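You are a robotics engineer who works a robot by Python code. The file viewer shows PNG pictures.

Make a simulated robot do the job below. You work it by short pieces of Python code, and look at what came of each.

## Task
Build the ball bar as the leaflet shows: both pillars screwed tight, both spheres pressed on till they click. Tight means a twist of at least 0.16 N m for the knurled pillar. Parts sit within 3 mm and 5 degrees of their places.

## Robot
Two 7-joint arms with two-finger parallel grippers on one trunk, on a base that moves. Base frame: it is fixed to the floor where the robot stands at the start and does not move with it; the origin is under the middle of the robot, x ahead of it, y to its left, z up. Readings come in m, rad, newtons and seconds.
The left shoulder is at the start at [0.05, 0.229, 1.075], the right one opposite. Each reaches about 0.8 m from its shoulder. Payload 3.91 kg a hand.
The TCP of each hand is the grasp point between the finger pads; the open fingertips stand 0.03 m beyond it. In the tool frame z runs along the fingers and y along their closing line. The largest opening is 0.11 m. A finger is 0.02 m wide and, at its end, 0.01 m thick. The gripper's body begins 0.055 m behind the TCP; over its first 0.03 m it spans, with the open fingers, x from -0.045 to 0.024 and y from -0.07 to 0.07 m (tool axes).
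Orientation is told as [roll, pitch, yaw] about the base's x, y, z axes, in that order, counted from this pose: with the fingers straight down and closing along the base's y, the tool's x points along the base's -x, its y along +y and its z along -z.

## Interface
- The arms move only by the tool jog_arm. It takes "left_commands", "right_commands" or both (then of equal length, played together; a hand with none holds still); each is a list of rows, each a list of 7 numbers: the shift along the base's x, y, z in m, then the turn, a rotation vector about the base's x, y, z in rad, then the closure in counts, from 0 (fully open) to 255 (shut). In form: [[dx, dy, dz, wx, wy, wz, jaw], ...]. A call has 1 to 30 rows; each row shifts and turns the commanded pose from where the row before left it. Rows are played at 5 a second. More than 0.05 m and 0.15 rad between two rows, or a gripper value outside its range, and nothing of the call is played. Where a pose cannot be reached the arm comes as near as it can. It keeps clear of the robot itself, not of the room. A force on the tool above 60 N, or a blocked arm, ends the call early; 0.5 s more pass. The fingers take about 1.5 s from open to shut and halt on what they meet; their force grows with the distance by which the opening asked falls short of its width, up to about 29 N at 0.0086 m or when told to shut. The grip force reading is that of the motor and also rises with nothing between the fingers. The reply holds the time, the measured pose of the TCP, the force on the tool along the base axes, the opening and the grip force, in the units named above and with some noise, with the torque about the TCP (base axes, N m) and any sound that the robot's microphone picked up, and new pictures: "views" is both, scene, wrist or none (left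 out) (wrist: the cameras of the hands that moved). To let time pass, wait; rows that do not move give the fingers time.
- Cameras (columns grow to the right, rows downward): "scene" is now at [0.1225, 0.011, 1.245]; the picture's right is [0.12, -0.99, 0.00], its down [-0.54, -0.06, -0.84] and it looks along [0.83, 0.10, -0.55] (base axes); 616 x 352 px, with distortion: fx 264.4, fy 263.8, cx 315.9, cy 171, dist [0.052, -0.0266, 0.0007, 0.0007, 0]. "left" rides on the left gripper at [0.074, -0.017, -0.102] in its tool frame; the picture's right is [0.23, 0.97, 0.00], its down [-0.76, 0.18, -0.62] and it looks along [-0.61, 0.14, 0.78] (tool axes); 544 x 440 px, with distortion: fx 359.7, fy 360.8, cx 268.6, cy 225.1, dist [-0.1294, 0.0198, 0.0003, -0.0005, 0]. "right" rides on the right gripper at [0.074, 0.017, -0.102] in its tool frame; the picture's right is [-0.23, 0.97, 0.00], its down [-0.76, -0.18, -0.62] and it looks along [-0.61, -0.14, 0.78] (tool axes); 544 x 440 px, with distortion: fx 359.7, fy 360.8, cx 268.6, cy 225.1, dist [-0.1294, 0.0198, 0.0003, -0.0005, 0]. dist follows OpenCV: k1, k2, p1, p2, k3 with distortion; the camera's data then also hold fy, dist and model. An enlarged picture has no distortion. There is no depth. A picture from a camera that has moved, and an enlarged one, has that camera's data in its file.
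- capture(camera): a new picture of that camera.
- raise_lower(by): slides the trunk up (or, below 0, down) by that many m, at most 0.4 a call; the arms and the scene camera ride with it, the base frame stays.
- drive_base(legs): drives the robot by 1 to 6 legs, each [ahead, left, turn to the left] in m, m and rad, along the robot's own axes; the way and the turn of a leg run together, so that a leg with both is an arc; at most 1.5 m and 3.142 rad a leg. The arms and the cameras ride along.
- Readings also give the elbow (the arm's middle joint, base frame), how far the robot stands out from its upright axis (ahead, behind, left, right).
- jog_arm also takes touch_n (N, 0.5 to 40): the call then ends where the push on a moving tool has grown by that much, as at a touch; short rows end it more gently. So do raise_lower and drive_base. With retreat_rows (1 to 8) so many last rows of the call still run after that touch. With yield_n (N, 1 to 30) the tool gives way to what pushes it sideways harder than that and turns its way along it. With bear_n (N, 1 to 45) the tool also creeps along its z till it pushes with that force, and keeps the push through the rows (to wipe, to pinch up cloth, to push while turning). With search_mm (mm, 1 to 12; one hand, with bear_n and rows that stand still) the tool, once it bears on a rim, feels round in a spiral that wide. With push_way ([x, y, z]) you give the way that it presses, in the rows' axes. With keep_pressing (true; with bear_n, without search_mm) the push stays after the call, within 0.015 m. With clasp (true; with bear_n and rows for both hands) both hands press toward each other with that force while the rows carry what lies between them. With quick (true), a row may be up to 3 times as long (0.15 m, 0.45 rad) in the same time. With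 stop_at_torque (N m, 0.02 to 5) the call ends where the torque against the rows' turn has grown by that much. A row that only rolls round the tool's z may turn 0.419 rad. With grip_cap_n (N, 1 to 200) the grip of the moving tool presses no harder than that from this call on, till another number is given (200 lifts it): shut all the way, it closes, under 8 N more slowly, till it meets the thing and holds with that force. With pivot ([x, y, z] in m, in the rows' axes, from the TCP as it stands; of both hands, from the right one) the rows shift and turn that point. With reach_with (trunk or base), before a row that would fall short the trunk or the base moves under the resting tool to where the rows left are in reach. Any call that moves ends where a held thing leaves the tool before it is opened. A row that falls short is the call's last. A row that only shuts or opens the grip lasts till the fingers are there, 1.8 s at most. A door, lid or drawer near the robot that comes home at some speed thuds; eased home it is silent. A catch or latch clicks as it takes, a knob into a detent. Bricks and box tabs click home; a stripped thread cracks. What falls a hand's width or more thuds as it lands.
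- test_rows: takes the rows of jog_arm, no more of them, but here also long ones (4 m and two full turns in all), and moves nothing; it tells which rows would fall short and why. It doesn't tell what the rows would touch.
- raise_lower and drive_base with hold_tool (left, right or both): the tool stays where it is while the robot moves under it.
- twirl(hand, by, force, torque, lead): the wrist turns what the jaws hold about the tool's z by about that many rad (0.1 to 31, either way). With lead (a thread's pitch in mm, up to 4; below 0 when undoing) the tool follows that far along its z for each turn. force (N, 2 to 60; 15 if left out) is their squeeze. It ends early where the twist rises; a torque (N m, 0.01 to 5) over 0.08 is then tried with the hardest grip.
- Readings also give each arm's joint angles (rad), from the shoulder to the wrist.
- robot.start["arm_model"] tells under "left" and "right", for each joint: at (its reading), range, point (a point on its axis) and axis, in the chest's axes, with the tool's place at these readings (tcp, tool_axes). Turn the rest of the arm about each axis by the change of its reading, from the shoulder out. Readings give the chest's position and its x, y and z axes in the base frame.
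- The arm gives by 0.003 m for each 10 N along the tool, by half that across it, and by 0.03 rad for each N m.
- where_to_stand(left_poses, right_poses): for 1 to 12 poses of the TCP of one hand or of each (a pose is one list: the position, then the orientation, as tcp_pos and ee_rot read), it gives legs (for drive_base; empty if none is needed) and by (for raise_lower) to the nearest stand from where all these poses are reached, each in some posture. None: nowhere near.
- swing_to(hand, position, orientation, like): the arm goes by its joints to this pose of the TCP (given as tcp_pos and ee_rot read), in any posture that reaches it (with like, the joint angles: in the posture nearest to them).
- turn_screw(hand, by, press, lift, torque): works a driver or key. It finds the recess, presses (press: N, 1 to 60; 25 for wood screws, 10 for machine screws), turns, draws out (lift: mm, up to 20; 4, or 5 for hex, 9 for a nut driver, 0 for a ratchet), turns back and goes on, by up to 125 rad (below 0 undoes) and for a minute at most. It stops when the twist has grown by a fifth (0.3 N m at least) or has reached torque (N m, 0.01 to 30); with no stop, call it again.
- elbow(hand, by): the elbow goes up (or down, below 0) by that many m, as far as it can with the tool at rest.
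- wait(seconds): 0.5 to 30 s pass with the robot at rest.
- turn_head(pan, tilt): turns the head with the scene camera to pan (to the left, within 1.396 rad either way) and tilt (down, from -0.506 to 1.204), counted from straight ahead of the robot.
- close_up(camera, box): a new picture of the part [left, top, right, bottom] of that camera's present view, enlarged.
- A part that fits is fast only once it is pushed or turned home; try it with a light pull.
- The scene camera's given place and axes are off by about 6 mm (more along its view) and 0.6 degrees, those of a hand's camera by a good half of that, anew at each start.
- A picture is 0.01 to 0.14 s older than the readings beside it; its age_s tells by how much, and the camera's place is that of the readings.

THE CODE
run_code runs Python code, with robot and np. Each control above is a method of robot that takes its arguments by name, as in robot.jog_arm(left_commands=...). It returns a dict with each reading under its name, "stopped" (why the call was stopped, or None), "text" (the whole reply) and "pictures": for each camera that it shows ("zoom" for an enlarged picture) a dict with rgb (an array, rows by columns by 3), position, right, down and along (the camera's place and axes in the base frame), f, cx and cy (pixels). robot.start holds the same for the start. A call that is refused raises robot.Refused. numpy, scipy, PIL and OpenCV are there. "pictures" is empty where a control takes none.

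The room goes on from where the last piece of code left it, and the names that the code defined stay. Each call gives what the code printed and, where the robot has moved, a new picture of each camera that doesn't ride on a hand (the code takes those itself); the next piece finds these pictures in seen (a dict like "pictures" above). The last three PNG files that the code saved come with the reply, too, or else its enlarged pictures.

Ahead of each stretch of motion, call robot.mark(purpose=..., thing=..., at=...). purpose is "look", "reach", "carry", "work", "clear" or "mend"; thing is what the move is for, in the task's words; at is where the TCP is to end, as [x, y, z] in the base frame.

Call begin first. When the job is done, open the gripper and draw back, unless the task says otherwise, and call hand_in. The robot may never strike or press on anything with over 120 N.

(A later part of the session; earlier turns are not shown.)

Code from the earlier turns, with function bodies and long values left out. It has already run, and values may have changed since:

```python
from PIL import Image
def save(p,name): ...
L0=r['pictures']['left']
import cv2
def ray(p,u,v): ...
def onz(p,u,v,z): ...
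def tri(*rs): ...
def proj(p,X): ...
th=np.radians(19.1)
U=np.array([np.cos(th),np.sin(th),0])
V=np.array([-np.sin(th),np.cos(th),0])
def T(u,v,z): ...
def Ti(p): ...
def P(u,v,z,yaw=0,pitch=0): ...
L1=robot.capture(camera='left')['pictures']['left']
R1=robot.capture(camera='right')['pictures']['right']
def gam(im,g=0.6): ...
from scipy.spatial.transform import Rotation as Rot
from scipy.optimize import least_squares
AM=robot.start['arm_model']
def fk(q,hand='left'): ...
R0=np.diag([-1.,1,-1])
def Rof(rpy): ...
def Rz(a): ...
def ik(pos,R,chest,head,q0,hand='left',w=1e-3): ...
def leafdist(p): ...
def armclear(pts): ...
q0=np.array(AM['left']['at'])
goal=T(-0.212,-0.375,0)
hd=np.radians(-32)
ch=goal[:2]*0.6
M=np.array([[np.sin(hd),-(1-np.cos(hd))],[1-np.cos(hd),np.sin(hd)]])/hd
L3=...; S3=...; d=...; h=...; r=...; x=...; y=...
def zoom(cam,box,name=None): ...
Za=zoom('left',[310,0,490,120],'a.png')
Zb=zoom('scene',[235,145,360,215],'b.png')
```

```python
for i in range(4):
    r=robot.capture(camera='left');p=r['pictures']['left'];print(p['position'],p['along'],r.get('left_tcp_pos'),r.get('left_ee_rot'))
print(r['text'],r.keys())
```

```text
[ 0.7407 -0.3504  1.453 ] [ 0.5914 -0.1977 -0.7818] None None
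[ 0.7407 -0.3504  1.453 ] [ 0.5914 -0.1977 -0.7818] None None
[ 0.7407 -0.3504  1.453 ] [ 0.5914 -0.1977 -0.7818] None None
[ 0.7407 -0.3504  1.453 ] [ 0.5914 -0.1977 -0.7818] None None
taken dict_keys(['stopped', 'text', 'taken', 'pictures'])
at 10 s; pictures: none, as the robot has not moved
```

```python
CAM_T=np.array([0.074,-0.017,-0.102])
ST={'pos':np.array([0.8143,-0.3732,1.3515]),'R':Rof([0,0,-0.552]),'jaw':0}
def jaw(w): return float(np.clip(255*(1-w/0.11),0,255))
def upd(r,show=True):
    global LAST
    LAST=r;ST['pos']=np.array(r['left_tcp_pos']);ST['R']=Rof(r['left_ee_rot'])
    if show:
        q=np.array(r['left_joint angles']);Rc=np.array(r['chest axes']).T
        pts=fk(q)[2]@Rc.T+np.array(r['chest position'])
        e=np.array(r['left_ee_rot'])-[0,0,th]
        print('t',r['time_s'],'tcp',Ti(ST['pos']),'rot',e,'F',Rz(th).T@np.array(r['left_ft_force']),'M',Rz(th).T@np.array(r['left_torque']),'w',r['left_gripper_width'],r['left_gripper_force'])
        print('   q',q,'elbow',Ti(r['left_elbow']).round(3),'clear',round(armclear(pts),3),'chest z',r['chest position'][2],'stopped',r['stopped'])
        known=set(robot.start.keys())
        for k in r:
            if k not in known: print('   ',k,':',r[k])
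    return r
def Ryaw(y): return Rof([0,0,th+y])
def path_rows(wps,R1=None,j1=None,vmax=0.04,wmax=0.13,p0=None,R0_=None,nmin=2,rot_span=(0,1)):
    p0=ST['pos'] if p0 is None else p0; Ra=ST['R'] if R0_ is None else R0_
    j0=ST['jaw'];j1=j0 if j1 is None else j1
    pts=np.array([p0]+[np.array(w) for w in wps])
    for _ in range(4):  # round the corners
        if len(pts)<3: break
        new=[pts[0]]
        for i in range(1,len(pts)-1):
            a=pts[i-1]-pts[i];b=pts[i+1]-pts[i];la,lb=np.linalg.norm(a),np.linalg.norm(b);c=0.25*min(la,lb)
            new+= [pts[i]+a/la*c,pts[i]+b/lb*c]
        new.append(pts[-1]);pts=np.array(new)
    s=np.r_[0,np.cumsum(np.linalg.norm(np.diff(pts,axis=0),axis=1))]
    rv=np.zeros(3) if R1 is None else Rot.from_matrix(R1@Ra.T).as_rotvec()
    n=int(max(nmin,np.ceil(max(s[-1]/vmax,np.linalg.norm(rv)/wmax/(rot_span[1]-rot_span[0]))+1)))
    wt=np.ones(n);
    if n>=3: wt[0]=wt[-1]=0.5
    f=np.r_[0,np.cumsum(wt)]/wt.sum()
    Pp=np.c_[[np.interp(f*s[-1],s,pts[:,k]) for k in range(3)]].T
    g=np.clip((f-rot_span[0])/(rot_span[1]-rot_span[0]),0,1)
    return [[float(x) for x in np.r_[Pp[i+1]-Pp[i],rv*(g[i+1]-g[i]),j0+(j1-j0)*f[i+1]]] for i in range(n)]
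def play(rows,**kw):
    r=robot.jog_arm(left_commands=rows,**kw);ST['jaw']=rows[-1][6];return upd(r)
def move(wps,R1=None,j1=None,kw={},**k): return play(path_rows(wps,R1,j1,**k),**kw)
R90=Ryaw(np.pi/2)
rows=path_rows([T(0.37,-0.52,1.22)],R90,jaw(0.06));print(len(rows))
print(robot.test_rows(left_commands=rows)['text'])
rows2=path_rows([T(0.325,-0.376,1.0)],R90,jaw(0.06),p0=T(0.37,-0.52,1.22),R0_=R90)
print(robot.test_rows(left_commands=rows+rows2)['text'])
```

```text
20
every row is in reach
every row is in reach
at 10 s; pictures: scene
```

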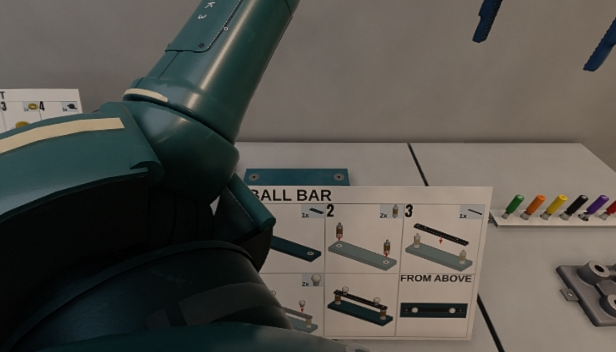

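```python
LOG={}
def snap(name,cam='left'):
    p=robot.capture(camera=cam)['pictures'][cam];p['tcp']=ST['pos'].copy();p['R']=ST['R'].copy();LOG[name]=p;return p
Za['tcp']=ST['pos'].copy();Za['R']=ST['R'].copy()
Zf1=zoom('left',[60,90,160,190]);Zf2=zoom('left',[370,150,470,250])
robot.mark(purpose='reach',thing='first pillar',at=list(T(0.317,-0.376,0.93)))
r=play(rows)
p=snap('A');Image.fromarray(p['rgb']).resize((1088,880),Image.LANCZOS).save('a.png')
print(p['position'],ST['pos']+ST['R']@CAM_T, ST['R'].T@p['along'],ST['R'].T@p['right'])
```

```text
t 14.5 tcp [ 0.3673 -0.5199  1.2202] rot [0.001  0.002  1.5726] F [-0.0982 -0.2835 -0.1   ] M [-0.0033 -0.0094 -0.04  ] w 0.061 0.1
   q [ 2.262  0.962 -2.136  1.518 -1.199  1.616 -0.229] elbow [ 0.283 -0.23   1.388] clear 0.234 chest z 1.2753 stopped None
    left joints allow a turn about the tool's z of : [2.793, -3.316]
[ 0.9467 -0.2659  1.3231] [ 0.9456 -0.2657  1.3223] [-0.6054  0.1407  0.7833] [0.227  0.9739 0.0004]
at 14 s; pictures: scene, a.png
```

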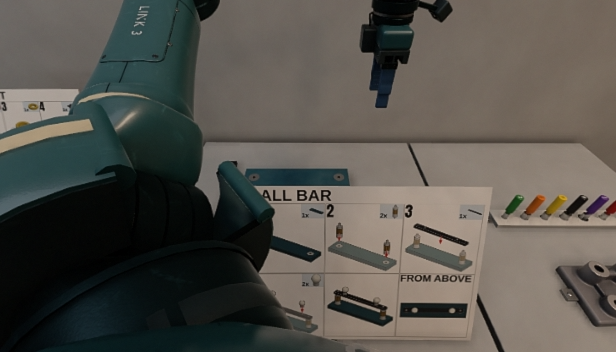

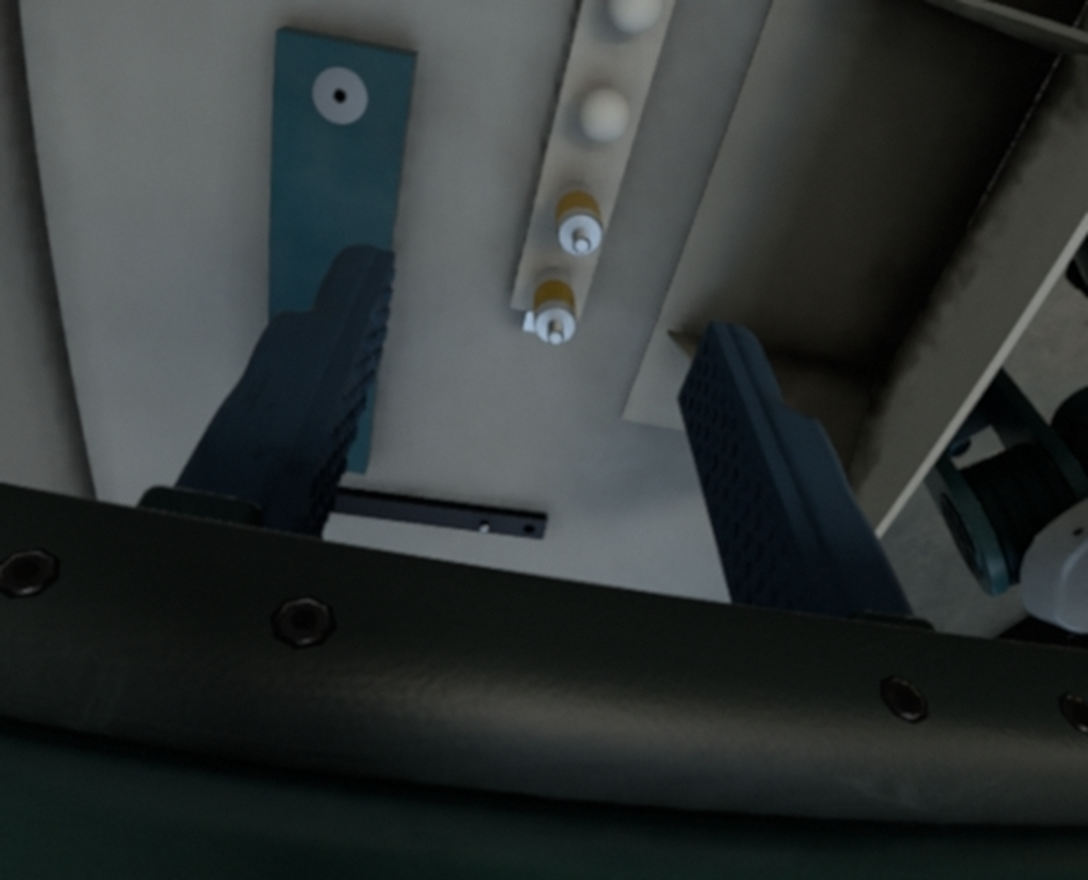

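```python
def zs(name,box,fn=None):
    p=zoom('left',box,fn);p['tcp']=ST['pos'].copy();p['R']=ST['R'].copy();LOG[name]=p;return p
zs('A_p',[240,90,350,180],'a.png');zs('A_s',[255,0,365,90],'b.png');zs('A_h2',[120,5,230,95],'c.png')
zs('A_bar',[165,215,285,310]);
```

```text
at 14 s; pictures: a.png, b.png, c.png
```

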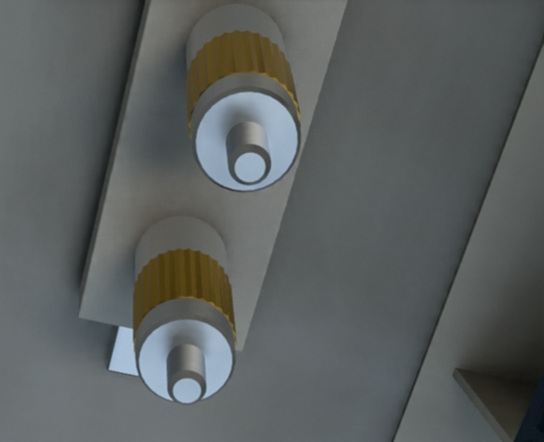

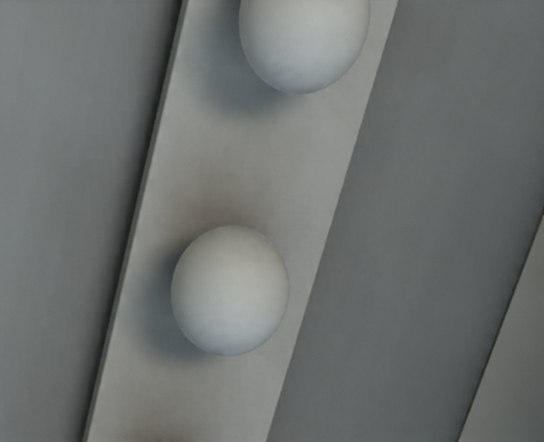

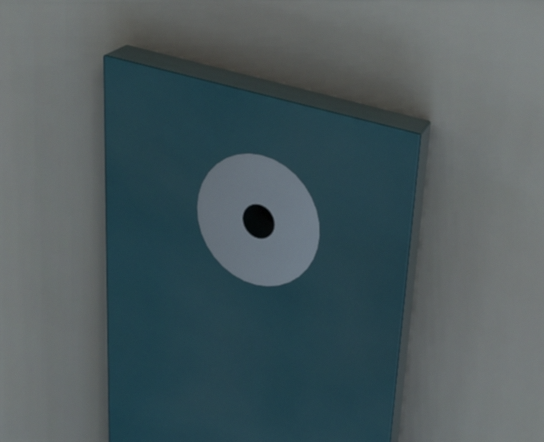

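```python
LOG['Za']=Za
def tr(*a):
    x,e=tri(*[ray(LOG[n] if isinstance(n,str) else n,u,v) for n,u,v in a]);return Ti(x),np.round(e,4)
print('h2',tr(('Za',399.5,287.5),('A_h2',258.5,221)),tr(('Za',399.5,287.5),('A_h2',258.5,221),(Zb,512,161.5)))
print('s2',tr(('Za',258,79.5),('A_s',230,290)))
print('p2',tr(('Za',415,-3),('A_p',250,166)))
for z in [0.93,0.94,0.95]:
    print(z,[Ti(onz(LOG['A_p'],*uv,z)) for uv in [(250,166),(187,390),(247,141),(186,361)]])
for z in [0.86,0.87]:
    print(z,[Ti(onz(LOG['A_p'],*uv,z)) for uv in [(236,50),(181,257)]])
p=LOG['A_p'];print(p['f'],np.linalg.norm(onz(p,193,141,0.93)-onz(p,301,141,0.93)))
p=LOG['A_s'];print(np.linalg.norm(onz(p,171,290,0.89)-onz(p,289,290,0.89)))
p=LOG['A_h2'];print(np.linalg.norm(onz(p,243,221,0.87)-onz(p,274,221,0.87)),np.linalg.norm(onz(p,198,221,0.87)-onz(p,319,221,0.87)))
```

```text
h2 (array([ 0.4839, -0.4692,  0.8491]), array([0.0056, 0.0056])) (array([ 0.4832, -0.4695,  0.8524]), array([0.0052, 0.0062, 0.0013]))
s2 (array([ 0.3234, -0.4994,  0.8786]), array([0.0062, 0.0062]))
p2 (array([ 0.3229, -0.4377,  0.9267]), array([0.0038, 0.0038]))
0.93 [array([ 0.3232, -0.443 ,  0.93  ]), array([ 0.323 , -0.3805,  0.93  ]), array([ 0.3255, -0.4488,  0.93  ]), array([ 0.3253, -0.3887,  0.93  ])]
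0.94 [array([ 0.3248, -0.4469,  0.94  ]), array([ 0.3246, -0.3859,  0.94  ]), array([ 0.327 , -0.4525,  0.94  ]), array([ 0.3268, -0.3939,  0.94  ])]
0.95 [array([ 0.3263, -0.4507,  0.95  ]), array([ 0.3262, -0.3914,  0.95  ]), array([ 0.3286, -0.4562,  0.95  ]), array([ 0.3284, -0.3992,  0.95  ])]
0.86 [array([ 0.3245, -0.4467,  0.86  ]), array([ 0.3244, -0.3848,  0.86  ])]
0.87 [array([ 0.3258, -0.4499,  0.87  ]), array([ 0.3257, -0.3894,  0.87  ])]
1704.9 0.02563669139525979
0.03045499052659989
0.008403847774504916 0.03280211554712051
at 14 s; pictures: none, as the robot has not moved
```

```python
for p in [L0,L1,R1]: print(p['position'],p['right'],p['down'],p['along'])
for n in ['A','A_p','A_s','A_h2']: print(n,{k:v for k,v in LOG[n].items() if k not in('rgb','R','tcp')})
print(LAST['text'])
q=np.array(LAST['left_joint angles']);Rc=np.array(LAST['chest axes']).T;x,Rq,_=fk(q);print(Ti(Rc@x+LAST['chest position']))
zs('A_f1',[130,110,230,190]);zs('A_f2',[320,145,420,225])
Image.fromarray(gam(np.vstack([np.hstack([Zf1['rgb'],Zf2['rgb']]),np.hstack([LOG['A_f1']['rgb'],LOG['A_f2']['rgb']])]),0.55)).save('a.png')
```

```text
[0.4194 0.1449 1.2516] [-0.2277  0.9738 -0.0018] [0.7611 0.1791 0.6234] [ 0.6074  0.1405 -0.7819]
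[0.4192 0.1453 1.4532] [-0.2293  0.9734 -0.0028] [0.7607 0.1809 0.6234] [ 0.6073  0.1408 -0.7819]
[ 0.2418 -0.4576  1.405 ] [0.2255 0.9743 0.0004] [ 0.7627 -0.1769  0.6221] [ 0.6062 -0.1399 -0.7829]
A {'position': array([ 0.9467, -0.2659,  1.3231]), 'right': array([-0.845 , -0.5347,  0.001 ]), 'down': array([-0.4189,  0.6632,  0.6202]), 'along': array([-0.3323,  0.5237, -0.7844]), 'f': 359.7, 'cx': 268.6, 'cy': 225.1, 'fy': 360.8, 'dist': array([-0.1294,  0.0198,  0.0003, -0.0005,  0.    ]), 'model': 'radial', 'age_s': 0.034}
A_p {'position': array([ 0.9467, -0.2659,  1.3231]), 'right': array([-0.845 , -0.5347,  0.001 ]), 'down': array([-0.4189,  0.6632,  0.6202]), 'along': array([-0.3323,  0.5237, -0.7844]), 'f': 1704.9, 'cx': 142.9, 'cy': 655.1, 'age_s': 0.034}
A_s {'position': array([ 0.9467, -0.2659,  1.3231]), 'right': array([-0.845 , -0.5347,  0.001 ]), 'down': array([-0.4189,  0.6632,  0.6202]), 'along': array([-0.3323,  0.5237, -0.7844]), 'f': 1551.6, 'cx': 80.4, 'cy': 1033.7, 'age_s': 0.034}
A_h2 {'position': array([ 0.9467, -0.2659,  1.3231]), 'right': array([-0.845 , -0.5347,  0.001 ]), 'down': array([-0.4189,  0.6632,  0.6202]), 'along': array([-0.3323,  0.5237, -0.7844]), 'f': 1515.1, 'cx': 692.3, 'cy': 998.2, 'age_s': 0.034}
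time_s: 14.5
left_tcp_pos: [0.9052, -0.2016, 1.2202]
left_ee_rot: [0.001, 0.002, 1.906]
left_ft_force: [0.0, -0.3, -0.1]
left_torque: [0.0, -0.01, -0.04]
left_gripper_width: 0.061
left_gripper_force: 0.1
left_joint angles: [2.262, 0.962, -2.136, 1.518, -1.199, 1.616, -0.229]
left_elbow: [0.7306, 0.045, 1.3875]
right_tcp_pos: [0.3251, -0.8222, 1.304]
right_ee_rot: [0.001, 0.0, -0.553]
right_ft_force: [0.6, 0.4, -0.3]
right_torque: [0.0, -0.04, 0.02]
right_gripper_width: 0.1101
right_gripper_force: 0.1
right_joint angles: [2.484, -0.209, 1.806, 1.749, 0.691, 1.45, 1.772]
right_elbow: [0.4182, -0.539, 1.5173]
left joints allow a turn about the tool's z of: [2.793, -3.316]
trunk travel left (down, up): [-0.495, 0.008]
robot x, y, heading: [0.3104, -0.2537, -0.551]
stands out: [0.575, 0.295, 0.543, 0.545]
chest position: [0.3079, -0.253, 1.2753]
chest axes: [[0.8508, -0.5255, 0.0001], [0.5255, 0.8508, 0.0002], [-0.0001, -0.0001, 1.0]]
head pan, tilt: [0.885, 0.749]
[ 0.3683 -0.5197  1.2207]
at 14 s; pictures: a.png
```

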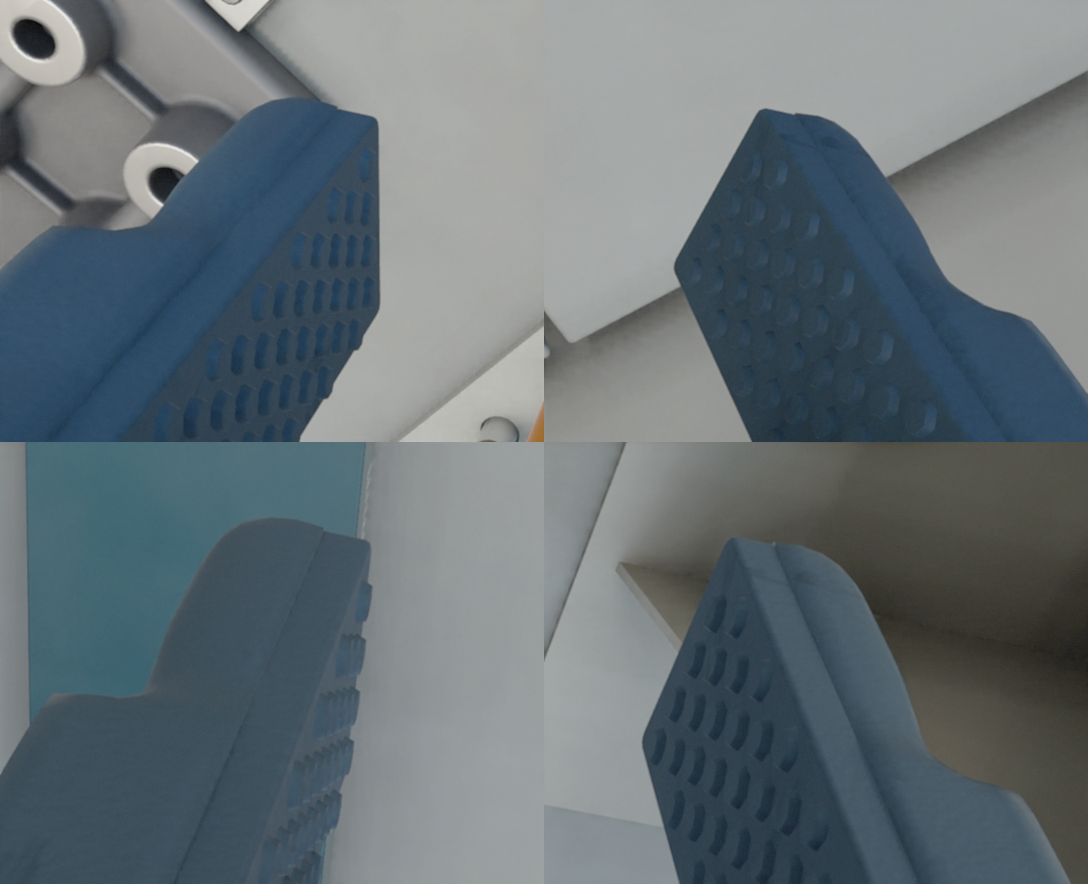

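```python
def camR(p): return np.array([p['right'],p['down'],p['along']],float).T
def orth(M):
    u,_,vt=np.linalg.svd(M);return u@vt
RC0=orth(Rof([-0.002,-0.001,0.001]).T@camR(L0)+Rof([-0.002,0.001,0.001]).T@camR(L1)+Rof([0.002,0,-0.552]).T@camR(L3)+LOG['A']['R'].T@camR(LOG['A']))
print(RC0.T)
CAL=np.zeros(6)
def toolpose(p):
    Rt=orth(camR(p)@RC0.T);t=np.array(p['position'])-Rt@CAM_T
    if 'tcp' in p: return (t+p['tcp'])/2,orth(Rt+p['R'])
    return t,Rt
def toolcam(p,c=None):
    c=CAL if c is None else c
    R=cv2.Rodrigues(np.array(c[3:6]))[0]@RC0;q={k:p[k] for k in ('f','fy','cx','cy','dist') if k in p}
    q.update(position=CAM_T+c[:3],right=R[:,0],down=R[:,1],along=R[:,2]);return q
RT=Rz(th)
def tabcam(p,c=None,dv=None):
    "calibrated camera in table axes"
    q=toolcam(p,c);t,R=toolpose(p);t=Ti(t);R=RT.T@R
    if dv is None: dv=DV.get(tuple(p['position']),np.zeros(6))
    t=t+dv[:3];R=cv2.Rodrigues(np.array(dv[3:]))[0]@R
    q['position']=t+R@q['position']
    for k in('right','down','along'): q[k]=R@q[k]
    return q
DV={}
LOG['Zf1']=Zf1;LOG['Zf2']=Zf2
FO=[('Zf1',378,117,1,-0.0551),('Zf1',380,308,-1,-0.0551),('Zf2',217,108,1,0.0551),('Zf2',129,268,-1,0.0551),('A_f1',371,98,1,-0.0305),('A_f2',187,95,1,0.0305),('A_f2',97,299,-1,0.0305)]
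OBS=[('h2','Za',399.5,287.5),('h2','A_h2',258.5,221),('s2','Za',258,79.5),('s2','A_s',230,290),('s1','Za',150.5,163),('s1','A_s',304,18)]
LM={'h2':[.47,-.467,.868],'s2':[.32,-.5,.89],'s1':[.32,-.56,.89]}
EXTRA=[]
def ba(show=True):
    global CAL,DV
    views=sorted({tuple(LOG[o[1]]['position']) for o in OBS});names=sorted({o[0] for o in OBS})
    def un(x): return x[:6],x[6:9],{v:x[9+6*i:15+6*i] for i,v in enumerate(views)},{n:x[9+6*len(views)+3*i:][:3] for i,n in enumerate(names)}
    def f(x):
        c,g,dv,lm=un(x);res=[]
        for n,u,v,sx,y in FO:
            res+=list((proj(toolcam(LOG[n],c),[sx*(0.01+g[0]),y+np.sign(y)*g[1],0.03+g[2]])[0]-[u,v])/2.0)
        for l,n,u,v in OBS:
            p=LOG[n];res+=list((proj(tabcam(p,c,dv[tuple(p['position'])]),lm[l])[0]-[u,v])/1.0)
        res+=list(c[:3]/0.003)+list(c[3:]/0.006)+list(g/[0.001,0.001,0.001])
        for v in views: res+=list(dv[v][:3]/0.0005)+list(dv[v][3:]/0.001)
        for n in names: res+=list((lm[n]-LM[n])/0.05)
        for e in EXTRA: res+=list(np.atleast_1d(e(lm,c)))
        return np.array(res)
    x0=np.r_[CAL,np.zeros(3),np.zeros(6*len(views)),np.ravel([LM[n] for n in names])]
    s=least_squares(f,x0,x_scale=0.001,loss='soft_l1',f_scale=2);c,g,dv,lm=un(s.x);CAL=c.copy();DV=dv
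    sd=np.sqrt(np.diag(np.linalg.inv(s.jac.T@s.jac)));sc,sg,_,sl=un(sd)
    for n in names: LM[n]=lm[n].copy()
    if show:
        print('cal',c,'sd',sc,'g',g);print('res',s.fun[:2*(len(FO)+len(OBS))].round(1))
        for n in names: print(n,lm[n],sl[n])
        print('dv',[np.round(dv[v]*1000,1).tolist() for v in views])
ba()
c=tabcam(LOG['A_p'])
for z in [0.93,0.94,0.95]:
    print(z,[onz(c,*uv,z) for uv in [(250,166),(187,390),(247,141),(186,361)]])
print(tri(ray(tabcam(Za),415,-3),ray(c,250,166)))
```

```text
[[ 0.2277  0.9737  0.0011]
 [-0.7615  0.1788 -0.6231]
 [-0.6069  0.1411  0.7822]]
cal [-0.0048 -0.0012  0.0043 -0.0026 -0.0052 -0.0023] sd [0.0005 0.0005 0.0012 0.0029 0.0023 0.002 ] g [-0.0003  0.001  -0.0004]
res [ 0.1 -0.3 -0.   0.2  0.2  0.1 -0.2 -0.5 -0.1  0.3 -0.2 -0.2  0.2  0.2  0.7 -0.2  0.1 -0.3 -0.3  0.1 -0.   0.2 -0.3  0.2 -0.   0.2]
h2 [ 0.4767 -0.4742  0.8733] [0.0027 0.0017 0.0084]
s1 [ 0.3255 -0.5612  0.8923] [0.0006 0.0005 0.0056]
s2 [ 0.3252 -0.5013  0.8912] [0.0006 0.0009 0.0056]
dv [[0.0, -0.0, 0.0, -0.0, -0.1, 0.2], [-0.0, 0.0, -0.0, 0.0, 0.1, -0.2]]
0.93 [array([ 0.323, -0.437,  0.93 ]), array([ 0.3226, -0.3749,  0.93  ]), array([ 0.3254, -0.4428,  0.93  ]), array([ 0.325, -0.383,  0.93 ])]
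0.94 [array([ 0.3247, -0.441 ,  0.94  ]), array([ 0.3243, -0.3804,  0.94  ]), array([ 0.3269, -0.4465,  0.94  ]), array([ 0.3265, -0.3883,  0.94  ])]
0.95 [array([ 0.3263, -0.4449,  0.95  ]), array([ 0.3259, -0.3859,  0.95  ]), array([ 0.3285, -0.4503,  0.95  ]), array([ 0.3281, -0.3936,  0.95  ])]
(array([ 0.3245, -0.4425,  0.9399]), [np.float64(0.0015112701609606605), np.float64(0.001511270160960573)])
at 14 s; pictures: none, as the robot has not moved
```

```python
c=tabcam(LOG['A']);e=[onz(c,877/2,535/2,1.107),onz(c,1086/2,213/2,1.107)];print(e)
if max(x[0] for x in e)<0.225:
    r=move([T(0.345,-0.41,1.10),T(0.326,-0.383,1.0)],R90,jaw(0.05),vmax=0.03)
    p=snap('B');Image.fromarray(p['rgb']).resize((1088,880),Image.LANCZOS).save('a.png')
```

```text
[array([ 0.193 , -0.4126,  1.107 ]), array([ 0.1965, -0.5604,  1.107 ])]
t 17.1 tcp [ 0.3268 -0.3841  0.9992] rot [-0.002  -0.003   1.5706] F [-0.1927 -0.2508  0.4   ] M [-0.0792 -0.0149  0.03  ] w 0.049 0.1
   q [ 1.962  1.494 -2.271  2.007 -1.679  1.281 -0.166] elbow [ 0.261 -0.101  1.276] clear 0.149 chest z 1.2768 stopped None
    left joints allow a turn about the tool's z of : [2.793, -3.142]
at 17 s; pictures: scene, a.png
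```

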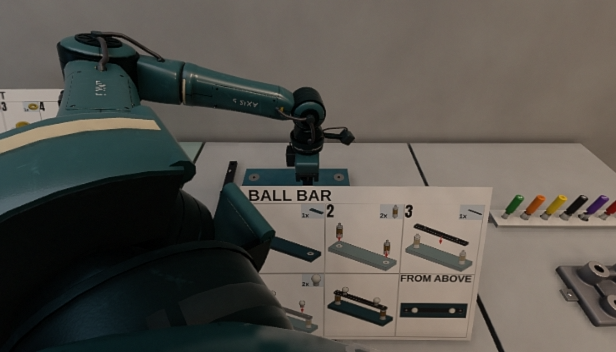

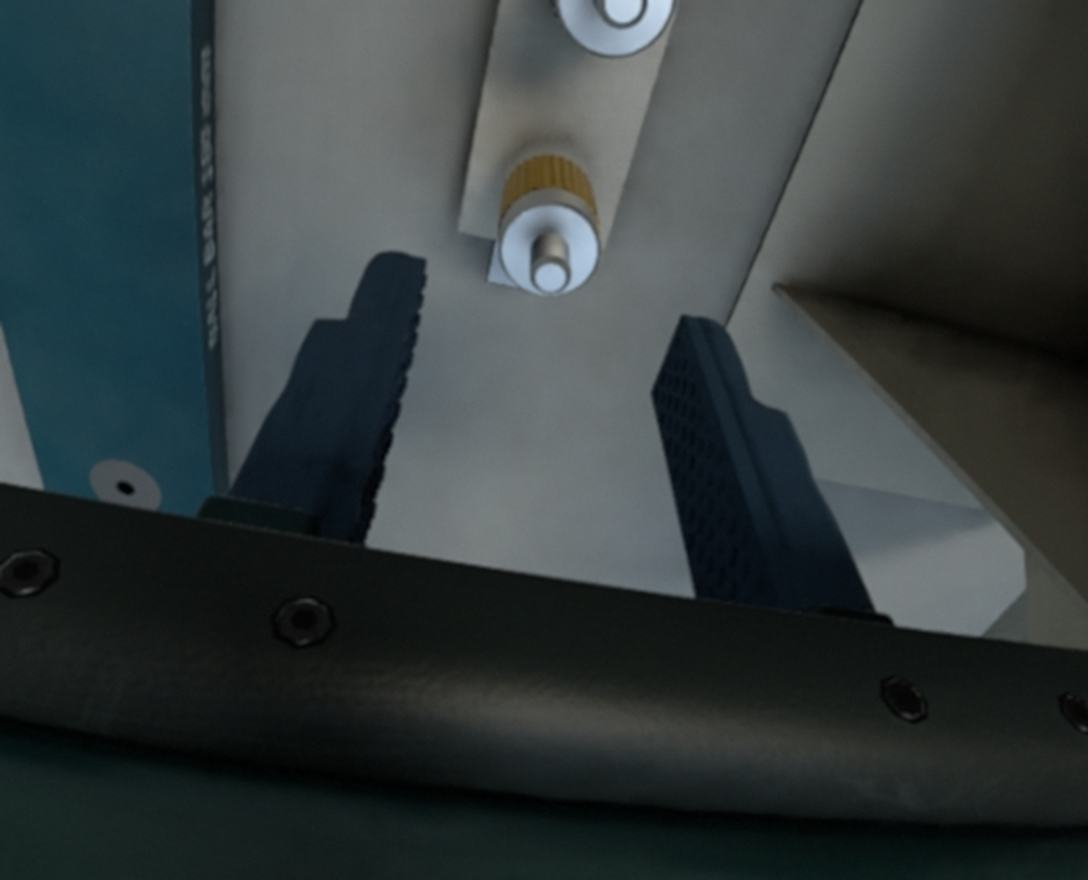

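```python
def mosaic(names,fn,g=0.75,cols=2):
    ims=[LOG[n]['rgb'] for n in names]
    while len(ims)%cols: ims.append(np.zeros_like(ims[0]))
    Image.fromarray(gam(np.vstack([np.hstack(ims[i:i+cols]) for i in range(0,len(ims),cols)]),g)).save(fn)
zs('B_p1',[218,65,328,155],'a.png');zs('B_p2',[255,0,355,80],'b.png');zs('B_h1',[15,200,115,280],'c.png')
```

```text
at 17 s; pictures: a.png, b.png, c.png
```

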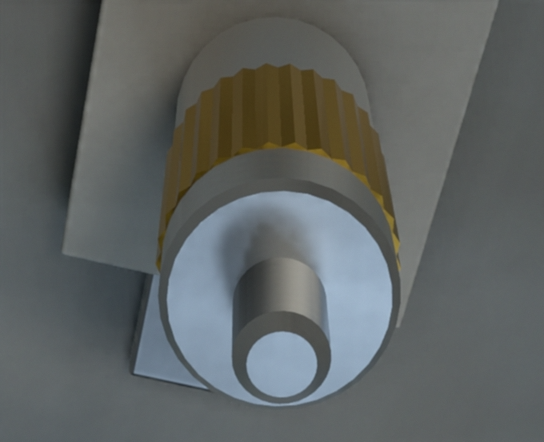

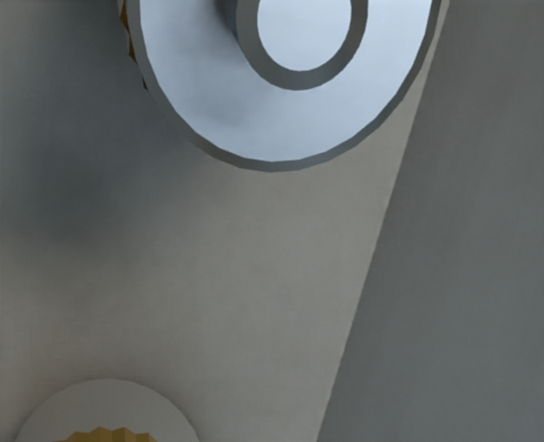

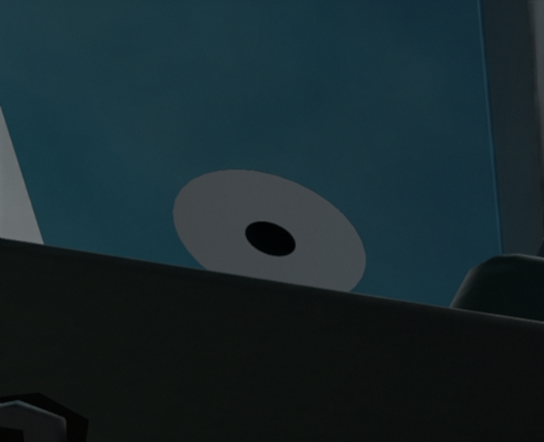

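```python
OBS+=[('p1','A_p',187,390),('p1','B_p1',281.5,364.5),('p2','A_p',250,166),('p2','B_p2',304,16),('p1s','A_p',186,360.5),('p1s','B_p1',279.5,300),
      ('hc','A_p',79,317),('hc','B_p1',63,253),('tab','A_p',109,370),('tab','B_p1',134,374),('h1','B_h1',270.5,238.8)]
LM.update(p1=[.325,-.381,.941],p2=[.325,-.441,.941],p1s=[.325,-.381,.926],hc=[.35,-.36,.866],tab=[.335,-.33,.85],h1=[.477,-.214,.87])
EXTRA=[lambda lm,c:(lm['p1'][2]-lm['p2'][2])/0.0002,lambda lm,c:(lm['s1'][2]-lm['s2'][2])/0.0002,lambda lm,c:(lm['h1'][2]-lm['h2'][2])/0.0002,
       lambda lm,c:(np.linalg.norm(lm['h1']-lm['h2'])-0.26)/0.001, lambda lm,c:(lm['p1'][:2]-lm['p1s'][:2])/0.0003]
ba()
c=tabcam(LOG['B_p1']);ax=LM['p1s'][:2]
print('shoulder dia',np.linalg.norm(onz(c,160,290,LM['p1s'][2]-.001)-onz(c,400,290,LM['p1s'][2]-.001)),'pin',np.linalg.norm(onz(c,232,355,LM['p1'][2]-.002)-onz(c,331,355,LM['p1'][2]-.002)),np.linalg.norm(onz(c,246,364,LM['p1'][2])-onz(c,317,364,LM['p1'][2])))
a=np.linspace(0,2*np.pi,200)
def circ(cxy,r,z): return np.c_[cxy[0]+r*np.cos(a),cxy[1]+r*np.sin(a),np.full_like(a,z)]
for z in np.arange(0.86,0.93,0.004): print(round(z,3),proj(c,circ(ax,0.0125,z))[:,1].min().round(1),proj(c,circ(ax,0.0132,z))[:,1].min().round(1))
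```

```text
cal [-0.005  -0.001   0.0044 -0.0021 -0.0047 -0.0014] sd [0.0005 0.0003 0.0011 0.0014 0.0017 0.0016] g [-0.0003  0.001  -0.0004]
res [ 0.  -0.1 -0.1  0.4  0.4 -0.1 -0.  -0.6 -0.1  0.4 -0.4 -0.4  0.1  0.1  0.9  0.1  0.2 -0.3 -0.2  0.5  0.1  0.3 -0.5 -0.1 -0.2  0.1 -0.  -0.2  0.
 -0.   0.3  0.4 -0.1 -0.1 -0.3 -0.8  0.1  0.4 -0.1  0.1  0.1 -0.  -0.2  0.2  0.1 -0.1  0.  -0.1]
h1 [ 0.4744 -0.2143  0.8731] [0.0011 0.0014 0.0019]
h2 [ 0.4772 -0.4745  0.8731] [0.0006 0.0007 0.002 ]
hc [ 0.3497 -0.356   0.8654] [0.0005 0.0015 0.0035]
p1 [ 0.3249 -0.3808  0.94  ] [0.0005 0.0009 0.0019]
p1s [ 0.3249 -0.3808  0.9245] [0.0005 0.0009 0.0021]
p2 [ 0.3251 -0.4411  0.94  ] [0.0005 0.0005 0.0019]
s1 [ 0.3258 -0.5613  0.8909] [0.0005 0.0005 0.0022]
s2 [ 0.3256 -0.5015  0.8909] [0.0005 0.0006 0.0022]
tab [ 0.336  -0.3343  0.8534] [0.0006 0.0026 0.0052]
dv [[0.2, -0.1, 0.1, -0.0, -0.4, 0.0], [-0.4, 0.1, 0.1, -0.1, 0.2, 0.1], [0.2, -0.0, -0.2, -0.1, -0.3, -0.4]]
shoulder dia 0.025828463570232267 pin 0.010020034304702339 0.007121280473659268
0.86 10.1 4.5
0.864 18.6 12.9
0.868 27.3 21.6
0.872 36.3 30.5
0.876 45.6 39.7
0.88 55.1 49.2
0.884 65.0 59.0
0.888 75.1 69.0
0.892 85.6 79.4
0.896 96.3 90.1
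0.9 107.5 101.2
0.904 119.0 112.6
0.908 130.9 124.4
0.912 143.1 136.6
0.916 155.9 149.2
0.92 169.0 162.3
0.924 182.7 175.9
0.928 196.8 189.9
at 17 s; pictures: none, as the robot has not moved
```

```python
def refine(p):
    t,R=toolpose(p);ST['pos']=t;ST['R']=R
refine(LOG['B'])
robot.mark(purpose='reach',thing='first pillar',at=list(T(0.3249,-0.3808,0.908)))
r=move([T(0.3249,-0.3808,0.908)],R90,jaw(0.042),vmax=0.02)
p=snap('C');print(Ti(toolpose(p)[0]));save(p,'a.png');zs('C_p',[200,150,350,290],'b.png');
```

```text
t 18.8 tcp [ 0.325  -0.3805  0.9089] rot [0.     0.002  1.5696] F [0.3526 0.407  0.2   ] M [0.0291 0.0534 0.01  ] w 0.0419 0.0
   q [ 1.609  1.384 -2.21   1.888 -1.772  1.    -0.122] elbow [ 0.276 -0.135  1.267] clear 0.115 chest z 1.2736 stopped None
    left joints allow a turn about the tool's z of : [2.793, -3.142]
[ 0.3254 -0.3802  0.9081]
at 19 s; pictures: scene, a.png, b.png
```

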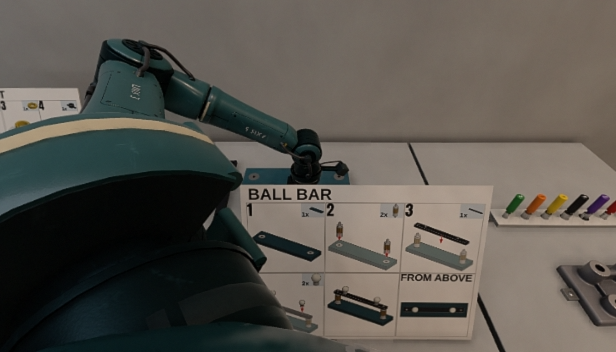

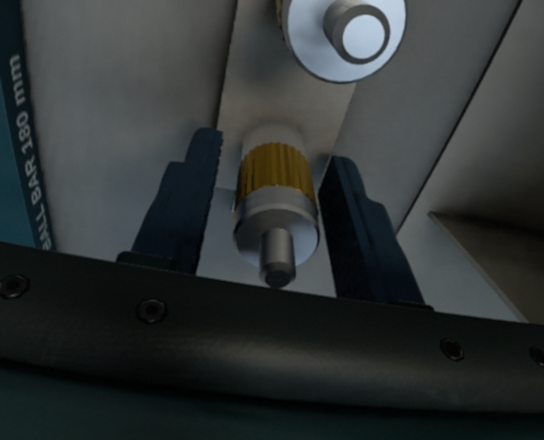

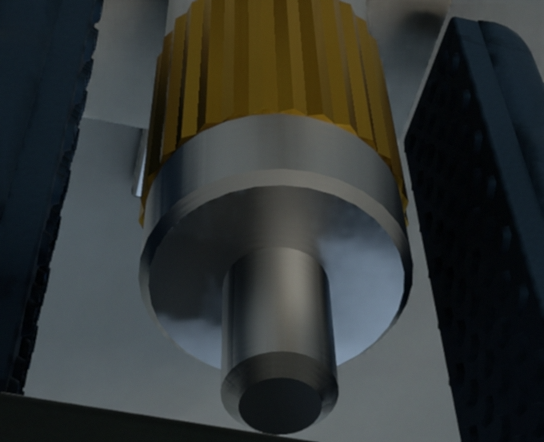

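```python
zs('C_p2',[315,0,415,80],'a.png')
def circfit(c,pts,z):
    Q=np.array([onz(c,u,v,z)[:2] for u,v in pts]);A=np.c_[2*Q,np.ones(len(Q))];s=np.linalg.lstsq(A,(Q**2).sum(1),rcond=None)[0]
    r=np.sqrt(s[2]+s[0]**2+s[1]**2);return s[:2],r,np.std(np.linalg.norm(Q-s[:2],axis=1))
def blob(name,seed,tol=14,z=0.94,cam=None):
    im=cv2.GaussianBlur(LOG[name]['rgb'],(0,0),0.7);m=np.zeros((im.shape[0]+2,im.shape[1]+2),np.uint8)
    cv2.floodFill(im.copy(),m,(int(seed[0]),int(seed[1])),0,(tol,)*3,(tol,)*3,4|cv2.FLOODFILL_FIXED_RANGE|cv2.FLOODFILL_MASK_ONLY|(255<<8))
    cs,_=cv2.findContours((m[1:-1,1:-1]==255).astype(np.uint8),cv2.RETR_EXTERNAL,cv2.CHAIN_APPROX_NONE);pts=max(cs,key=len)[:,0,:]
    pts=pts[(pts[:,0]>1)&(pts[:,1]>1)&(pts[:,0]<im.shape[1]-2)&(pts[:,1]<im.shape[0]-2)]
    c=tabcam(LOG[name]) if cam is None else cam;xy,r,e=circfit(c,pts,z);return proj(c,[*xy,z])[0],xy,round(2*r,5),round(e,6)
s=proj(tabcam(LOG['C_p2']),LM['p2'])[0];b=blob('C_p2',s,40);print(s,b)
OBS+=[('p2','C_p2',*b[0]),('p1','C_p',280.3,405.5)]
ba()
t,R=toolpose(LOG['C']);print('tcp est',Ti(t)+DV[tuple(LOG['C']['position'])][:3])
c=toolcam(LOG['C_p']);print(onz(c,280.3,405.5,-(LM['p1'][2]-Ti(t)[2])))
```

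```text
[245.8454 220.6075] (array([256.0493, 216.5397]), array([ 0.3249, -0.4413]), np.float64(0.00707), np.float64(1.1e-05))
cal [-0.005  -0.001   0.0044 -0.0021 -0.0047 -0.0015] sd [0.0005 0.0003 0.0011 0.0013 0.0016 0.0015] g [-0.0003  0.001  -0.0004]
res [ 0.  -0.1 -0.1  0.4  0.4 -0.  -0.  -0.6 -0.1  0.4 -0.4 -0.4  0.1  0.1  0.9  0.1  0.2 -0.3 -0.2  0.5  0.1  0.3 -0.5 -0.1 -0.2  0.1 -0.1 -0.3 -0.3
  0.   0.3  0.7  0.2 -0.2 -0.3 -0.9  0.1  0.4 -0.   0.   0.  -0.  -0.1  0.1  0.1 -0.1  0.  -0.  -0.1 -0.   0.3  0. ]
h1 [ 0.4746 -0.2143  0.8731] [0.001  0.0014 0.0019]
h2 [ 0.4771 -0.4744  0.8731] [0.0006 0.0007 0.0019]
hc [ 0.3497 -0.3566  0.8665] [0.0004 0.0014 0.0032]
p1 [ 0.325  -0.3813  0.9409] [0.0004 0.0006 0.0014]
p1s [ 0.325  -0.3814  0.9255] [0.0004 0.0007 0.0016]
p2 [ 0.3252 -0.4414  0.9409] [0.0004 0.0004 0.0014]
s1 [ 0.3258 -0.5613  0.891 ] [0.0005 0.0004 0.0021]
s2 [ 0.3255 -0.5014  0.8909] [0.0004 0.0005 0.0021]
tab [ 0.3361 -0.335   0.8548] [0.0005 0.0024 0.0048]
dv [[0.1, -0.1, 0.1, -0.0, -0.4, 0.0], [0.0, 0.1, -0.2, 0.0, 0.0, 0.2], [-0.4, -0.0, 0.3, -0.0, 0.2, -0.1], [0.2, 0.0, -0.2, -0.1, -0.2, -0.4]]
tcp est [ 0.3254 -0.3801  0.908 ]
[ 0.0011  0.0005 -0.0328]
at 19 s; pictures: a.png
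```

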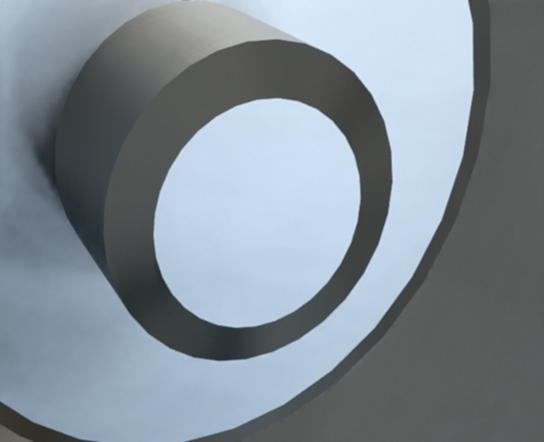

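```python
def row(du=0,dv=0,dz=0,w=(0,0,0),j=None):
    d=du*U+dv*V+np.array([0,0,dz]);w=RT@np.array(w,float)
    return [float(x) for x in [*d,*w,ST['jaw'] if j is None else j]]
r=play([row(-0.0004,-0.0011,0,j=jaw(0.034)),row(j=255),row(j=255)])
zs('D_p',[200,150,350,290],'a.png');print(Ti(toolpose(LOG['D_p'])[0]))
if 0.021<r['left_gripper_width']<0.03:
    robot.mark(purpose='carry',thing='first pillar',at=list(T(0.4746,-0.2143,0.925)))
    r=play([row(dz=0.005),row(dz=0.01),row(dz=0.015),row(dz=0.015)])
    zs('E_p',[180,100,380,295],'b.png');save(snap('E'),'c.png')
```

```text
t 19.7 tcp [ 0.3255 -0.382   0.9074] rot [0.     0.002  1.5696] F [-0.9159  0.1055  0.5   ] M [0.0033 0.0094 0.01  ] w 0.0259 29.2
   q [ 1.607  1.381 -2.21   1.888 -1.772  1.    -0.12 ] elbow [ 0.279 -0.133  1.264] clear 0.115 chest z 1.2736 stopped None
    left_mean force : [-0.35, 0.16, -0.02]
    right_mean force : [-0.12, 0.01, 0.02]
    left joints allow a turn about the tool's z of : [2.793, -3.142]
[ 0.3252 -0.3814  0.9076]
t 21.0 tcp [ 0.324  -0.3812  0.9535] rot [0.001  0.002  1.5696] F [ 0.2291  0.6615 -1.8   ] M [ 0.0222  0.0029 -0.01  ] w 0.0259 29.1
   q [ 1.686  1.461 -2.135  1.965 -1.738  1.152 -0.147] elbow [ 0.266 -0.113  1.266] clear 0.126 chest z 1.2736 stopped None
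    left joints allow a turn about the tool's z of : [2.793, -3.142]
at 21 s; pictures: scene, a.png, b.png, c.png
```

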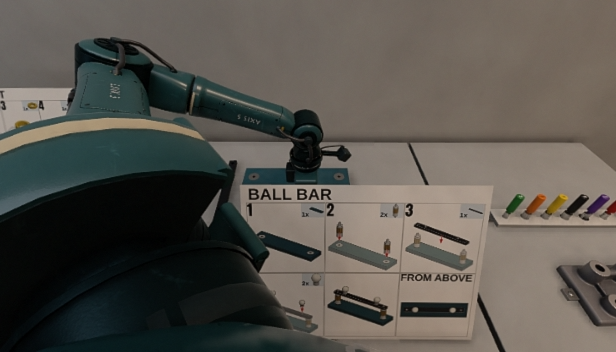

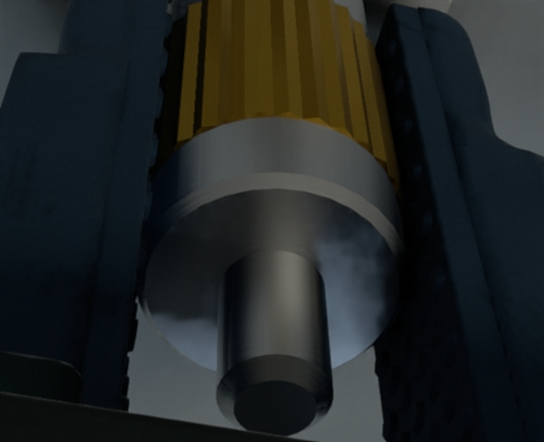

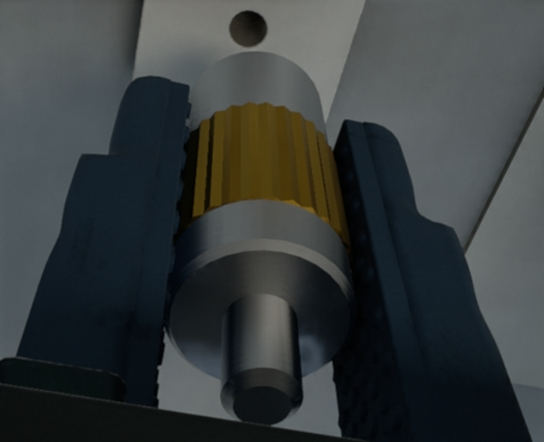

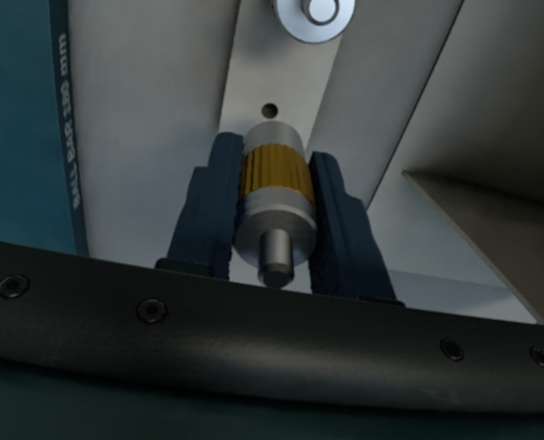

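```python
c=toolcam(LOG['D_p']);print('in hand',onz(c,274.5,408,-0.0331))
print('holder hole',onz(tabcam(LOG['E_p']),248,28.5,0.8655))
refine(LOG['E'])
r=move([T(0.36,-0.345,0.97),T(0.4746,-0.2143,0.962)],R90,vmax=0.035)
save(snap('F'),'a.png');zs('F_h',[222,75,322,155],'b.png');print(Ti(toolpose(LOG['F'])[0]))
ZS1=zoom('scene',[200,130,310,192],'c.png')
```

```text
in hand [ 0.001  -0.     -0.0331]
holder hole [ 0.3254 -0.3808  0.8655]
t 22.9 tcp [ 0.4755 -0.2147  0.9613] rot [-0.004  -0.003   1.5676] F [-1.0141 -0.178  -0.5   ] M [0.0127 0.0062 0.01  ] w 0.0259 28.5
   q [ 1.621  1.63  -2.019  1.377 -1.499  1.18  -0.951] elbow [ 0.239 -0.069  1.264] clear 0.21 chest z 1.2736 stopped None
    left joints allow a turn about the tool's z of : [1.92, -3.84]
[ 0.4753 -0.2145  0.9614]
at 23 s; pictures: scene, a.png, b.png, c.png
```

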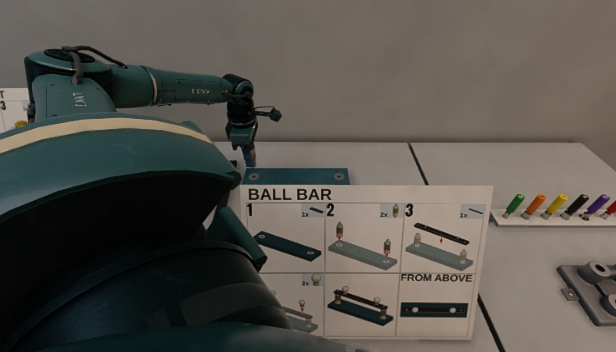

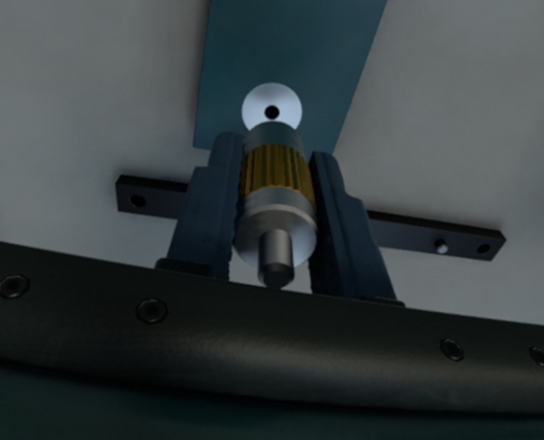

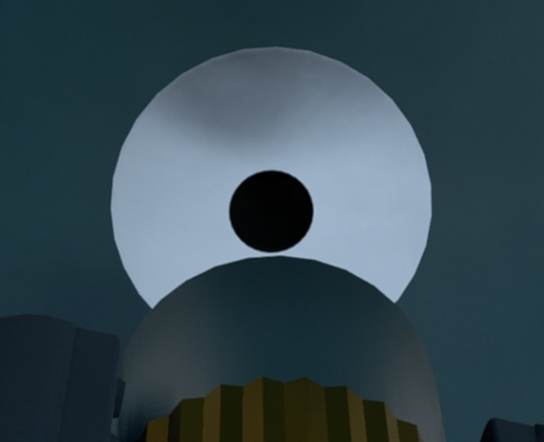

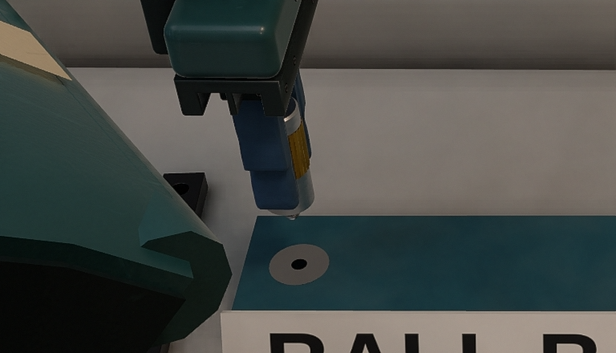

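```python
b=blob('F_h',(271,211),60,0.873);print(b)
OBS+=[('h1','F_h',*b[0]),('hh','E_p',248,28.5)];LM['hh']=[.325,-.381,.866]
EXTRA.append(lambda lm,c:np.r_[(lm['hh'][:2]-lm['p1'][:2])/0.0004,(lm['hh'][2]-lm['hc'][2])/0.0005])
ba()
t,R=toolpose(LOG['F']);tcpF=Ti(t)+DV[tuple(LOG['F']['position'])][:3];print('tcp est',tcpF)
zs('F_b1',[95,160,195,240]);zs('F_b2',[415,200,515,280]);mosaic(['F_b1','F_b2'],'a.png',0.5)
```

```text
(array([270.7831, 211.5376]), array([ 0.4752, -0.213 ]), np.float64(0.00819), np.float64(2.7e-05))
cal [-0.0049 -0.001   0.0043 -0.0021 -0.0048 -0.0018] sd [0.0004 0.0002 0.0011 0.0012 0.0015 0.0013] g [-0.0003  0.001  -0.0004]
res [ 0.1 -0.2 -0.   0.3  0.3  0.1 -0.1 -0.5 -0.1  0.3 -0.3 -0.3  0.1  0.2  1.  -0.   0.2 -0.1 -0.2  0.5  0.1  0.3 -0.6 -0.1 -0.2  0.1 -0.1 -0.3 -0.3
 -0.   0.3  0.7  0.2 -0.2 -0.3 -0.9  0.1  0.4 -0.  -0.   0.   0.  -0.1  0.1  0.1 -0.   0.   0.  -0.1 -0.   0.2  0.   0.  -0.1  0.2  0. ]
h1 [ 0.4752 -0.213   0.8722] [0.0004 0.0007 0.0015]
h2 [ 0.4774 -0.474   0.8722] [0.0004 0.0006 0.0015]
hc [ 0.3498 -0.3564  0.8665] [0.0003 0.001  0.0023]
hh [ 0.3252 -0.3812  0.8665] [0.0004 0.0007 0.0023]
p1 [ 0.3251 -0.3812  0.941 ] [0.0003 0.0006 0.0014]
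p1s [ 0.3251 -0.3813  0.9257] [0.0003 0.0007 0.0016]
p2 [ 0.3253 -0.4413  0.941 ] [0.0003 0.0004 0.0014]
s1 [ 0.3259 -0.5612  0.8904] [0.0004 0.0004 0.002 ]
s2 [ 0.3256 -0.5012  0.8904] [0.0004 0.0005 0.002 ]
tab [ 0.3362 -0.3349  0.8549] [0.0004 0.0023 0.0047]
dv [[0.1, -0.0, 0.1, 0.0, -0.4, 0.1], [-0.2, -0.0, 0.0, -0.0, 0.1, -0.0], [0.1, 0.2, -0.1, 0.0, 0.0, 0.2], [-0.3, 0.0, 0.4, 0.0, 0.1, -0.1], [0.2, 0.1, -0.2, -0.1, -0.3, -0.4], [0.0, -0.2, -0.1, -0.1, -0.0, -0.0]]
tcp est [ 0.4753 -0.2147  0.9613]
at 23 s; pictures: a.png
```

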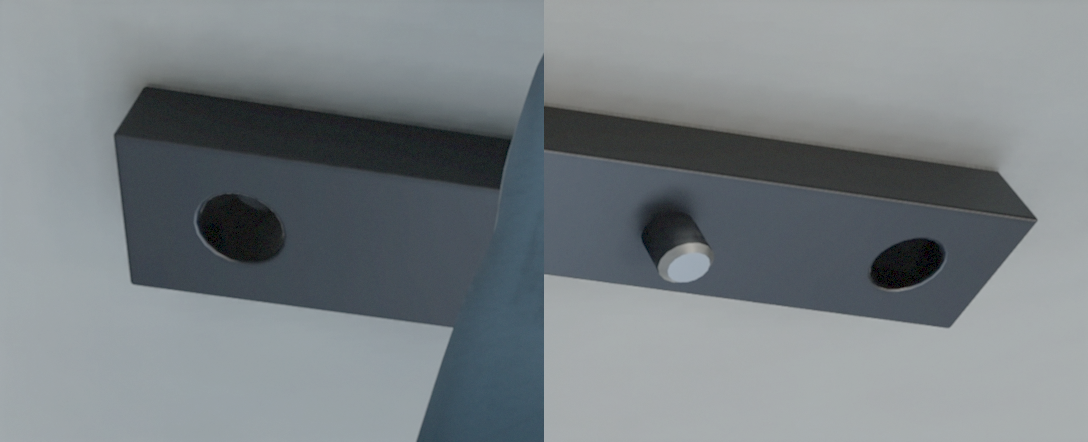

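```python
ST['pos']=T(*tcpF);ST['R']=R
Rw=Ryaw(np.pi/2+3.0);off=np.array([0.0007,0,0])
rows=path_rows([T(0.4752,-0.2130,0.932)-Rw@off],Rw,wmax=0.145)
tt=robot.test_rows(left_commands=rows)['text'];print(len(rows),tt)
if tt.startswith('every'):
    r=play(rows)
    save(snap('G'),'a.png');zs('G_h',[222,85,322,165],'b.png');print(Ti(toolpose(LOG['G'])[0]))
    ZS2=zoom('scene',[200,130,310,192],'c.png')
```

```text
22 every row is in reach
t 27.5 tcp [ 0.4749 -0.2153  0.933 ] rot [-0.004   0.     -1.7114] F [ 0.4287 -1.2067 -0.3   ] M [0. 0. 0.] w 0.0259 28.7
   q [ 1.37   1.578 -1.887  1.321 -1.429  1.075  2.025] elbow [ 0.246 -0.083  1.263] clear 0.205 chest z 1.2736 stopped None
    left joints allow a turn about the tool's z of : [4.887, -0.873]
[ 0.4751 -0.2147  0.9319]
at 28 s; pictures: scene, a.png, b.png, c.png
```

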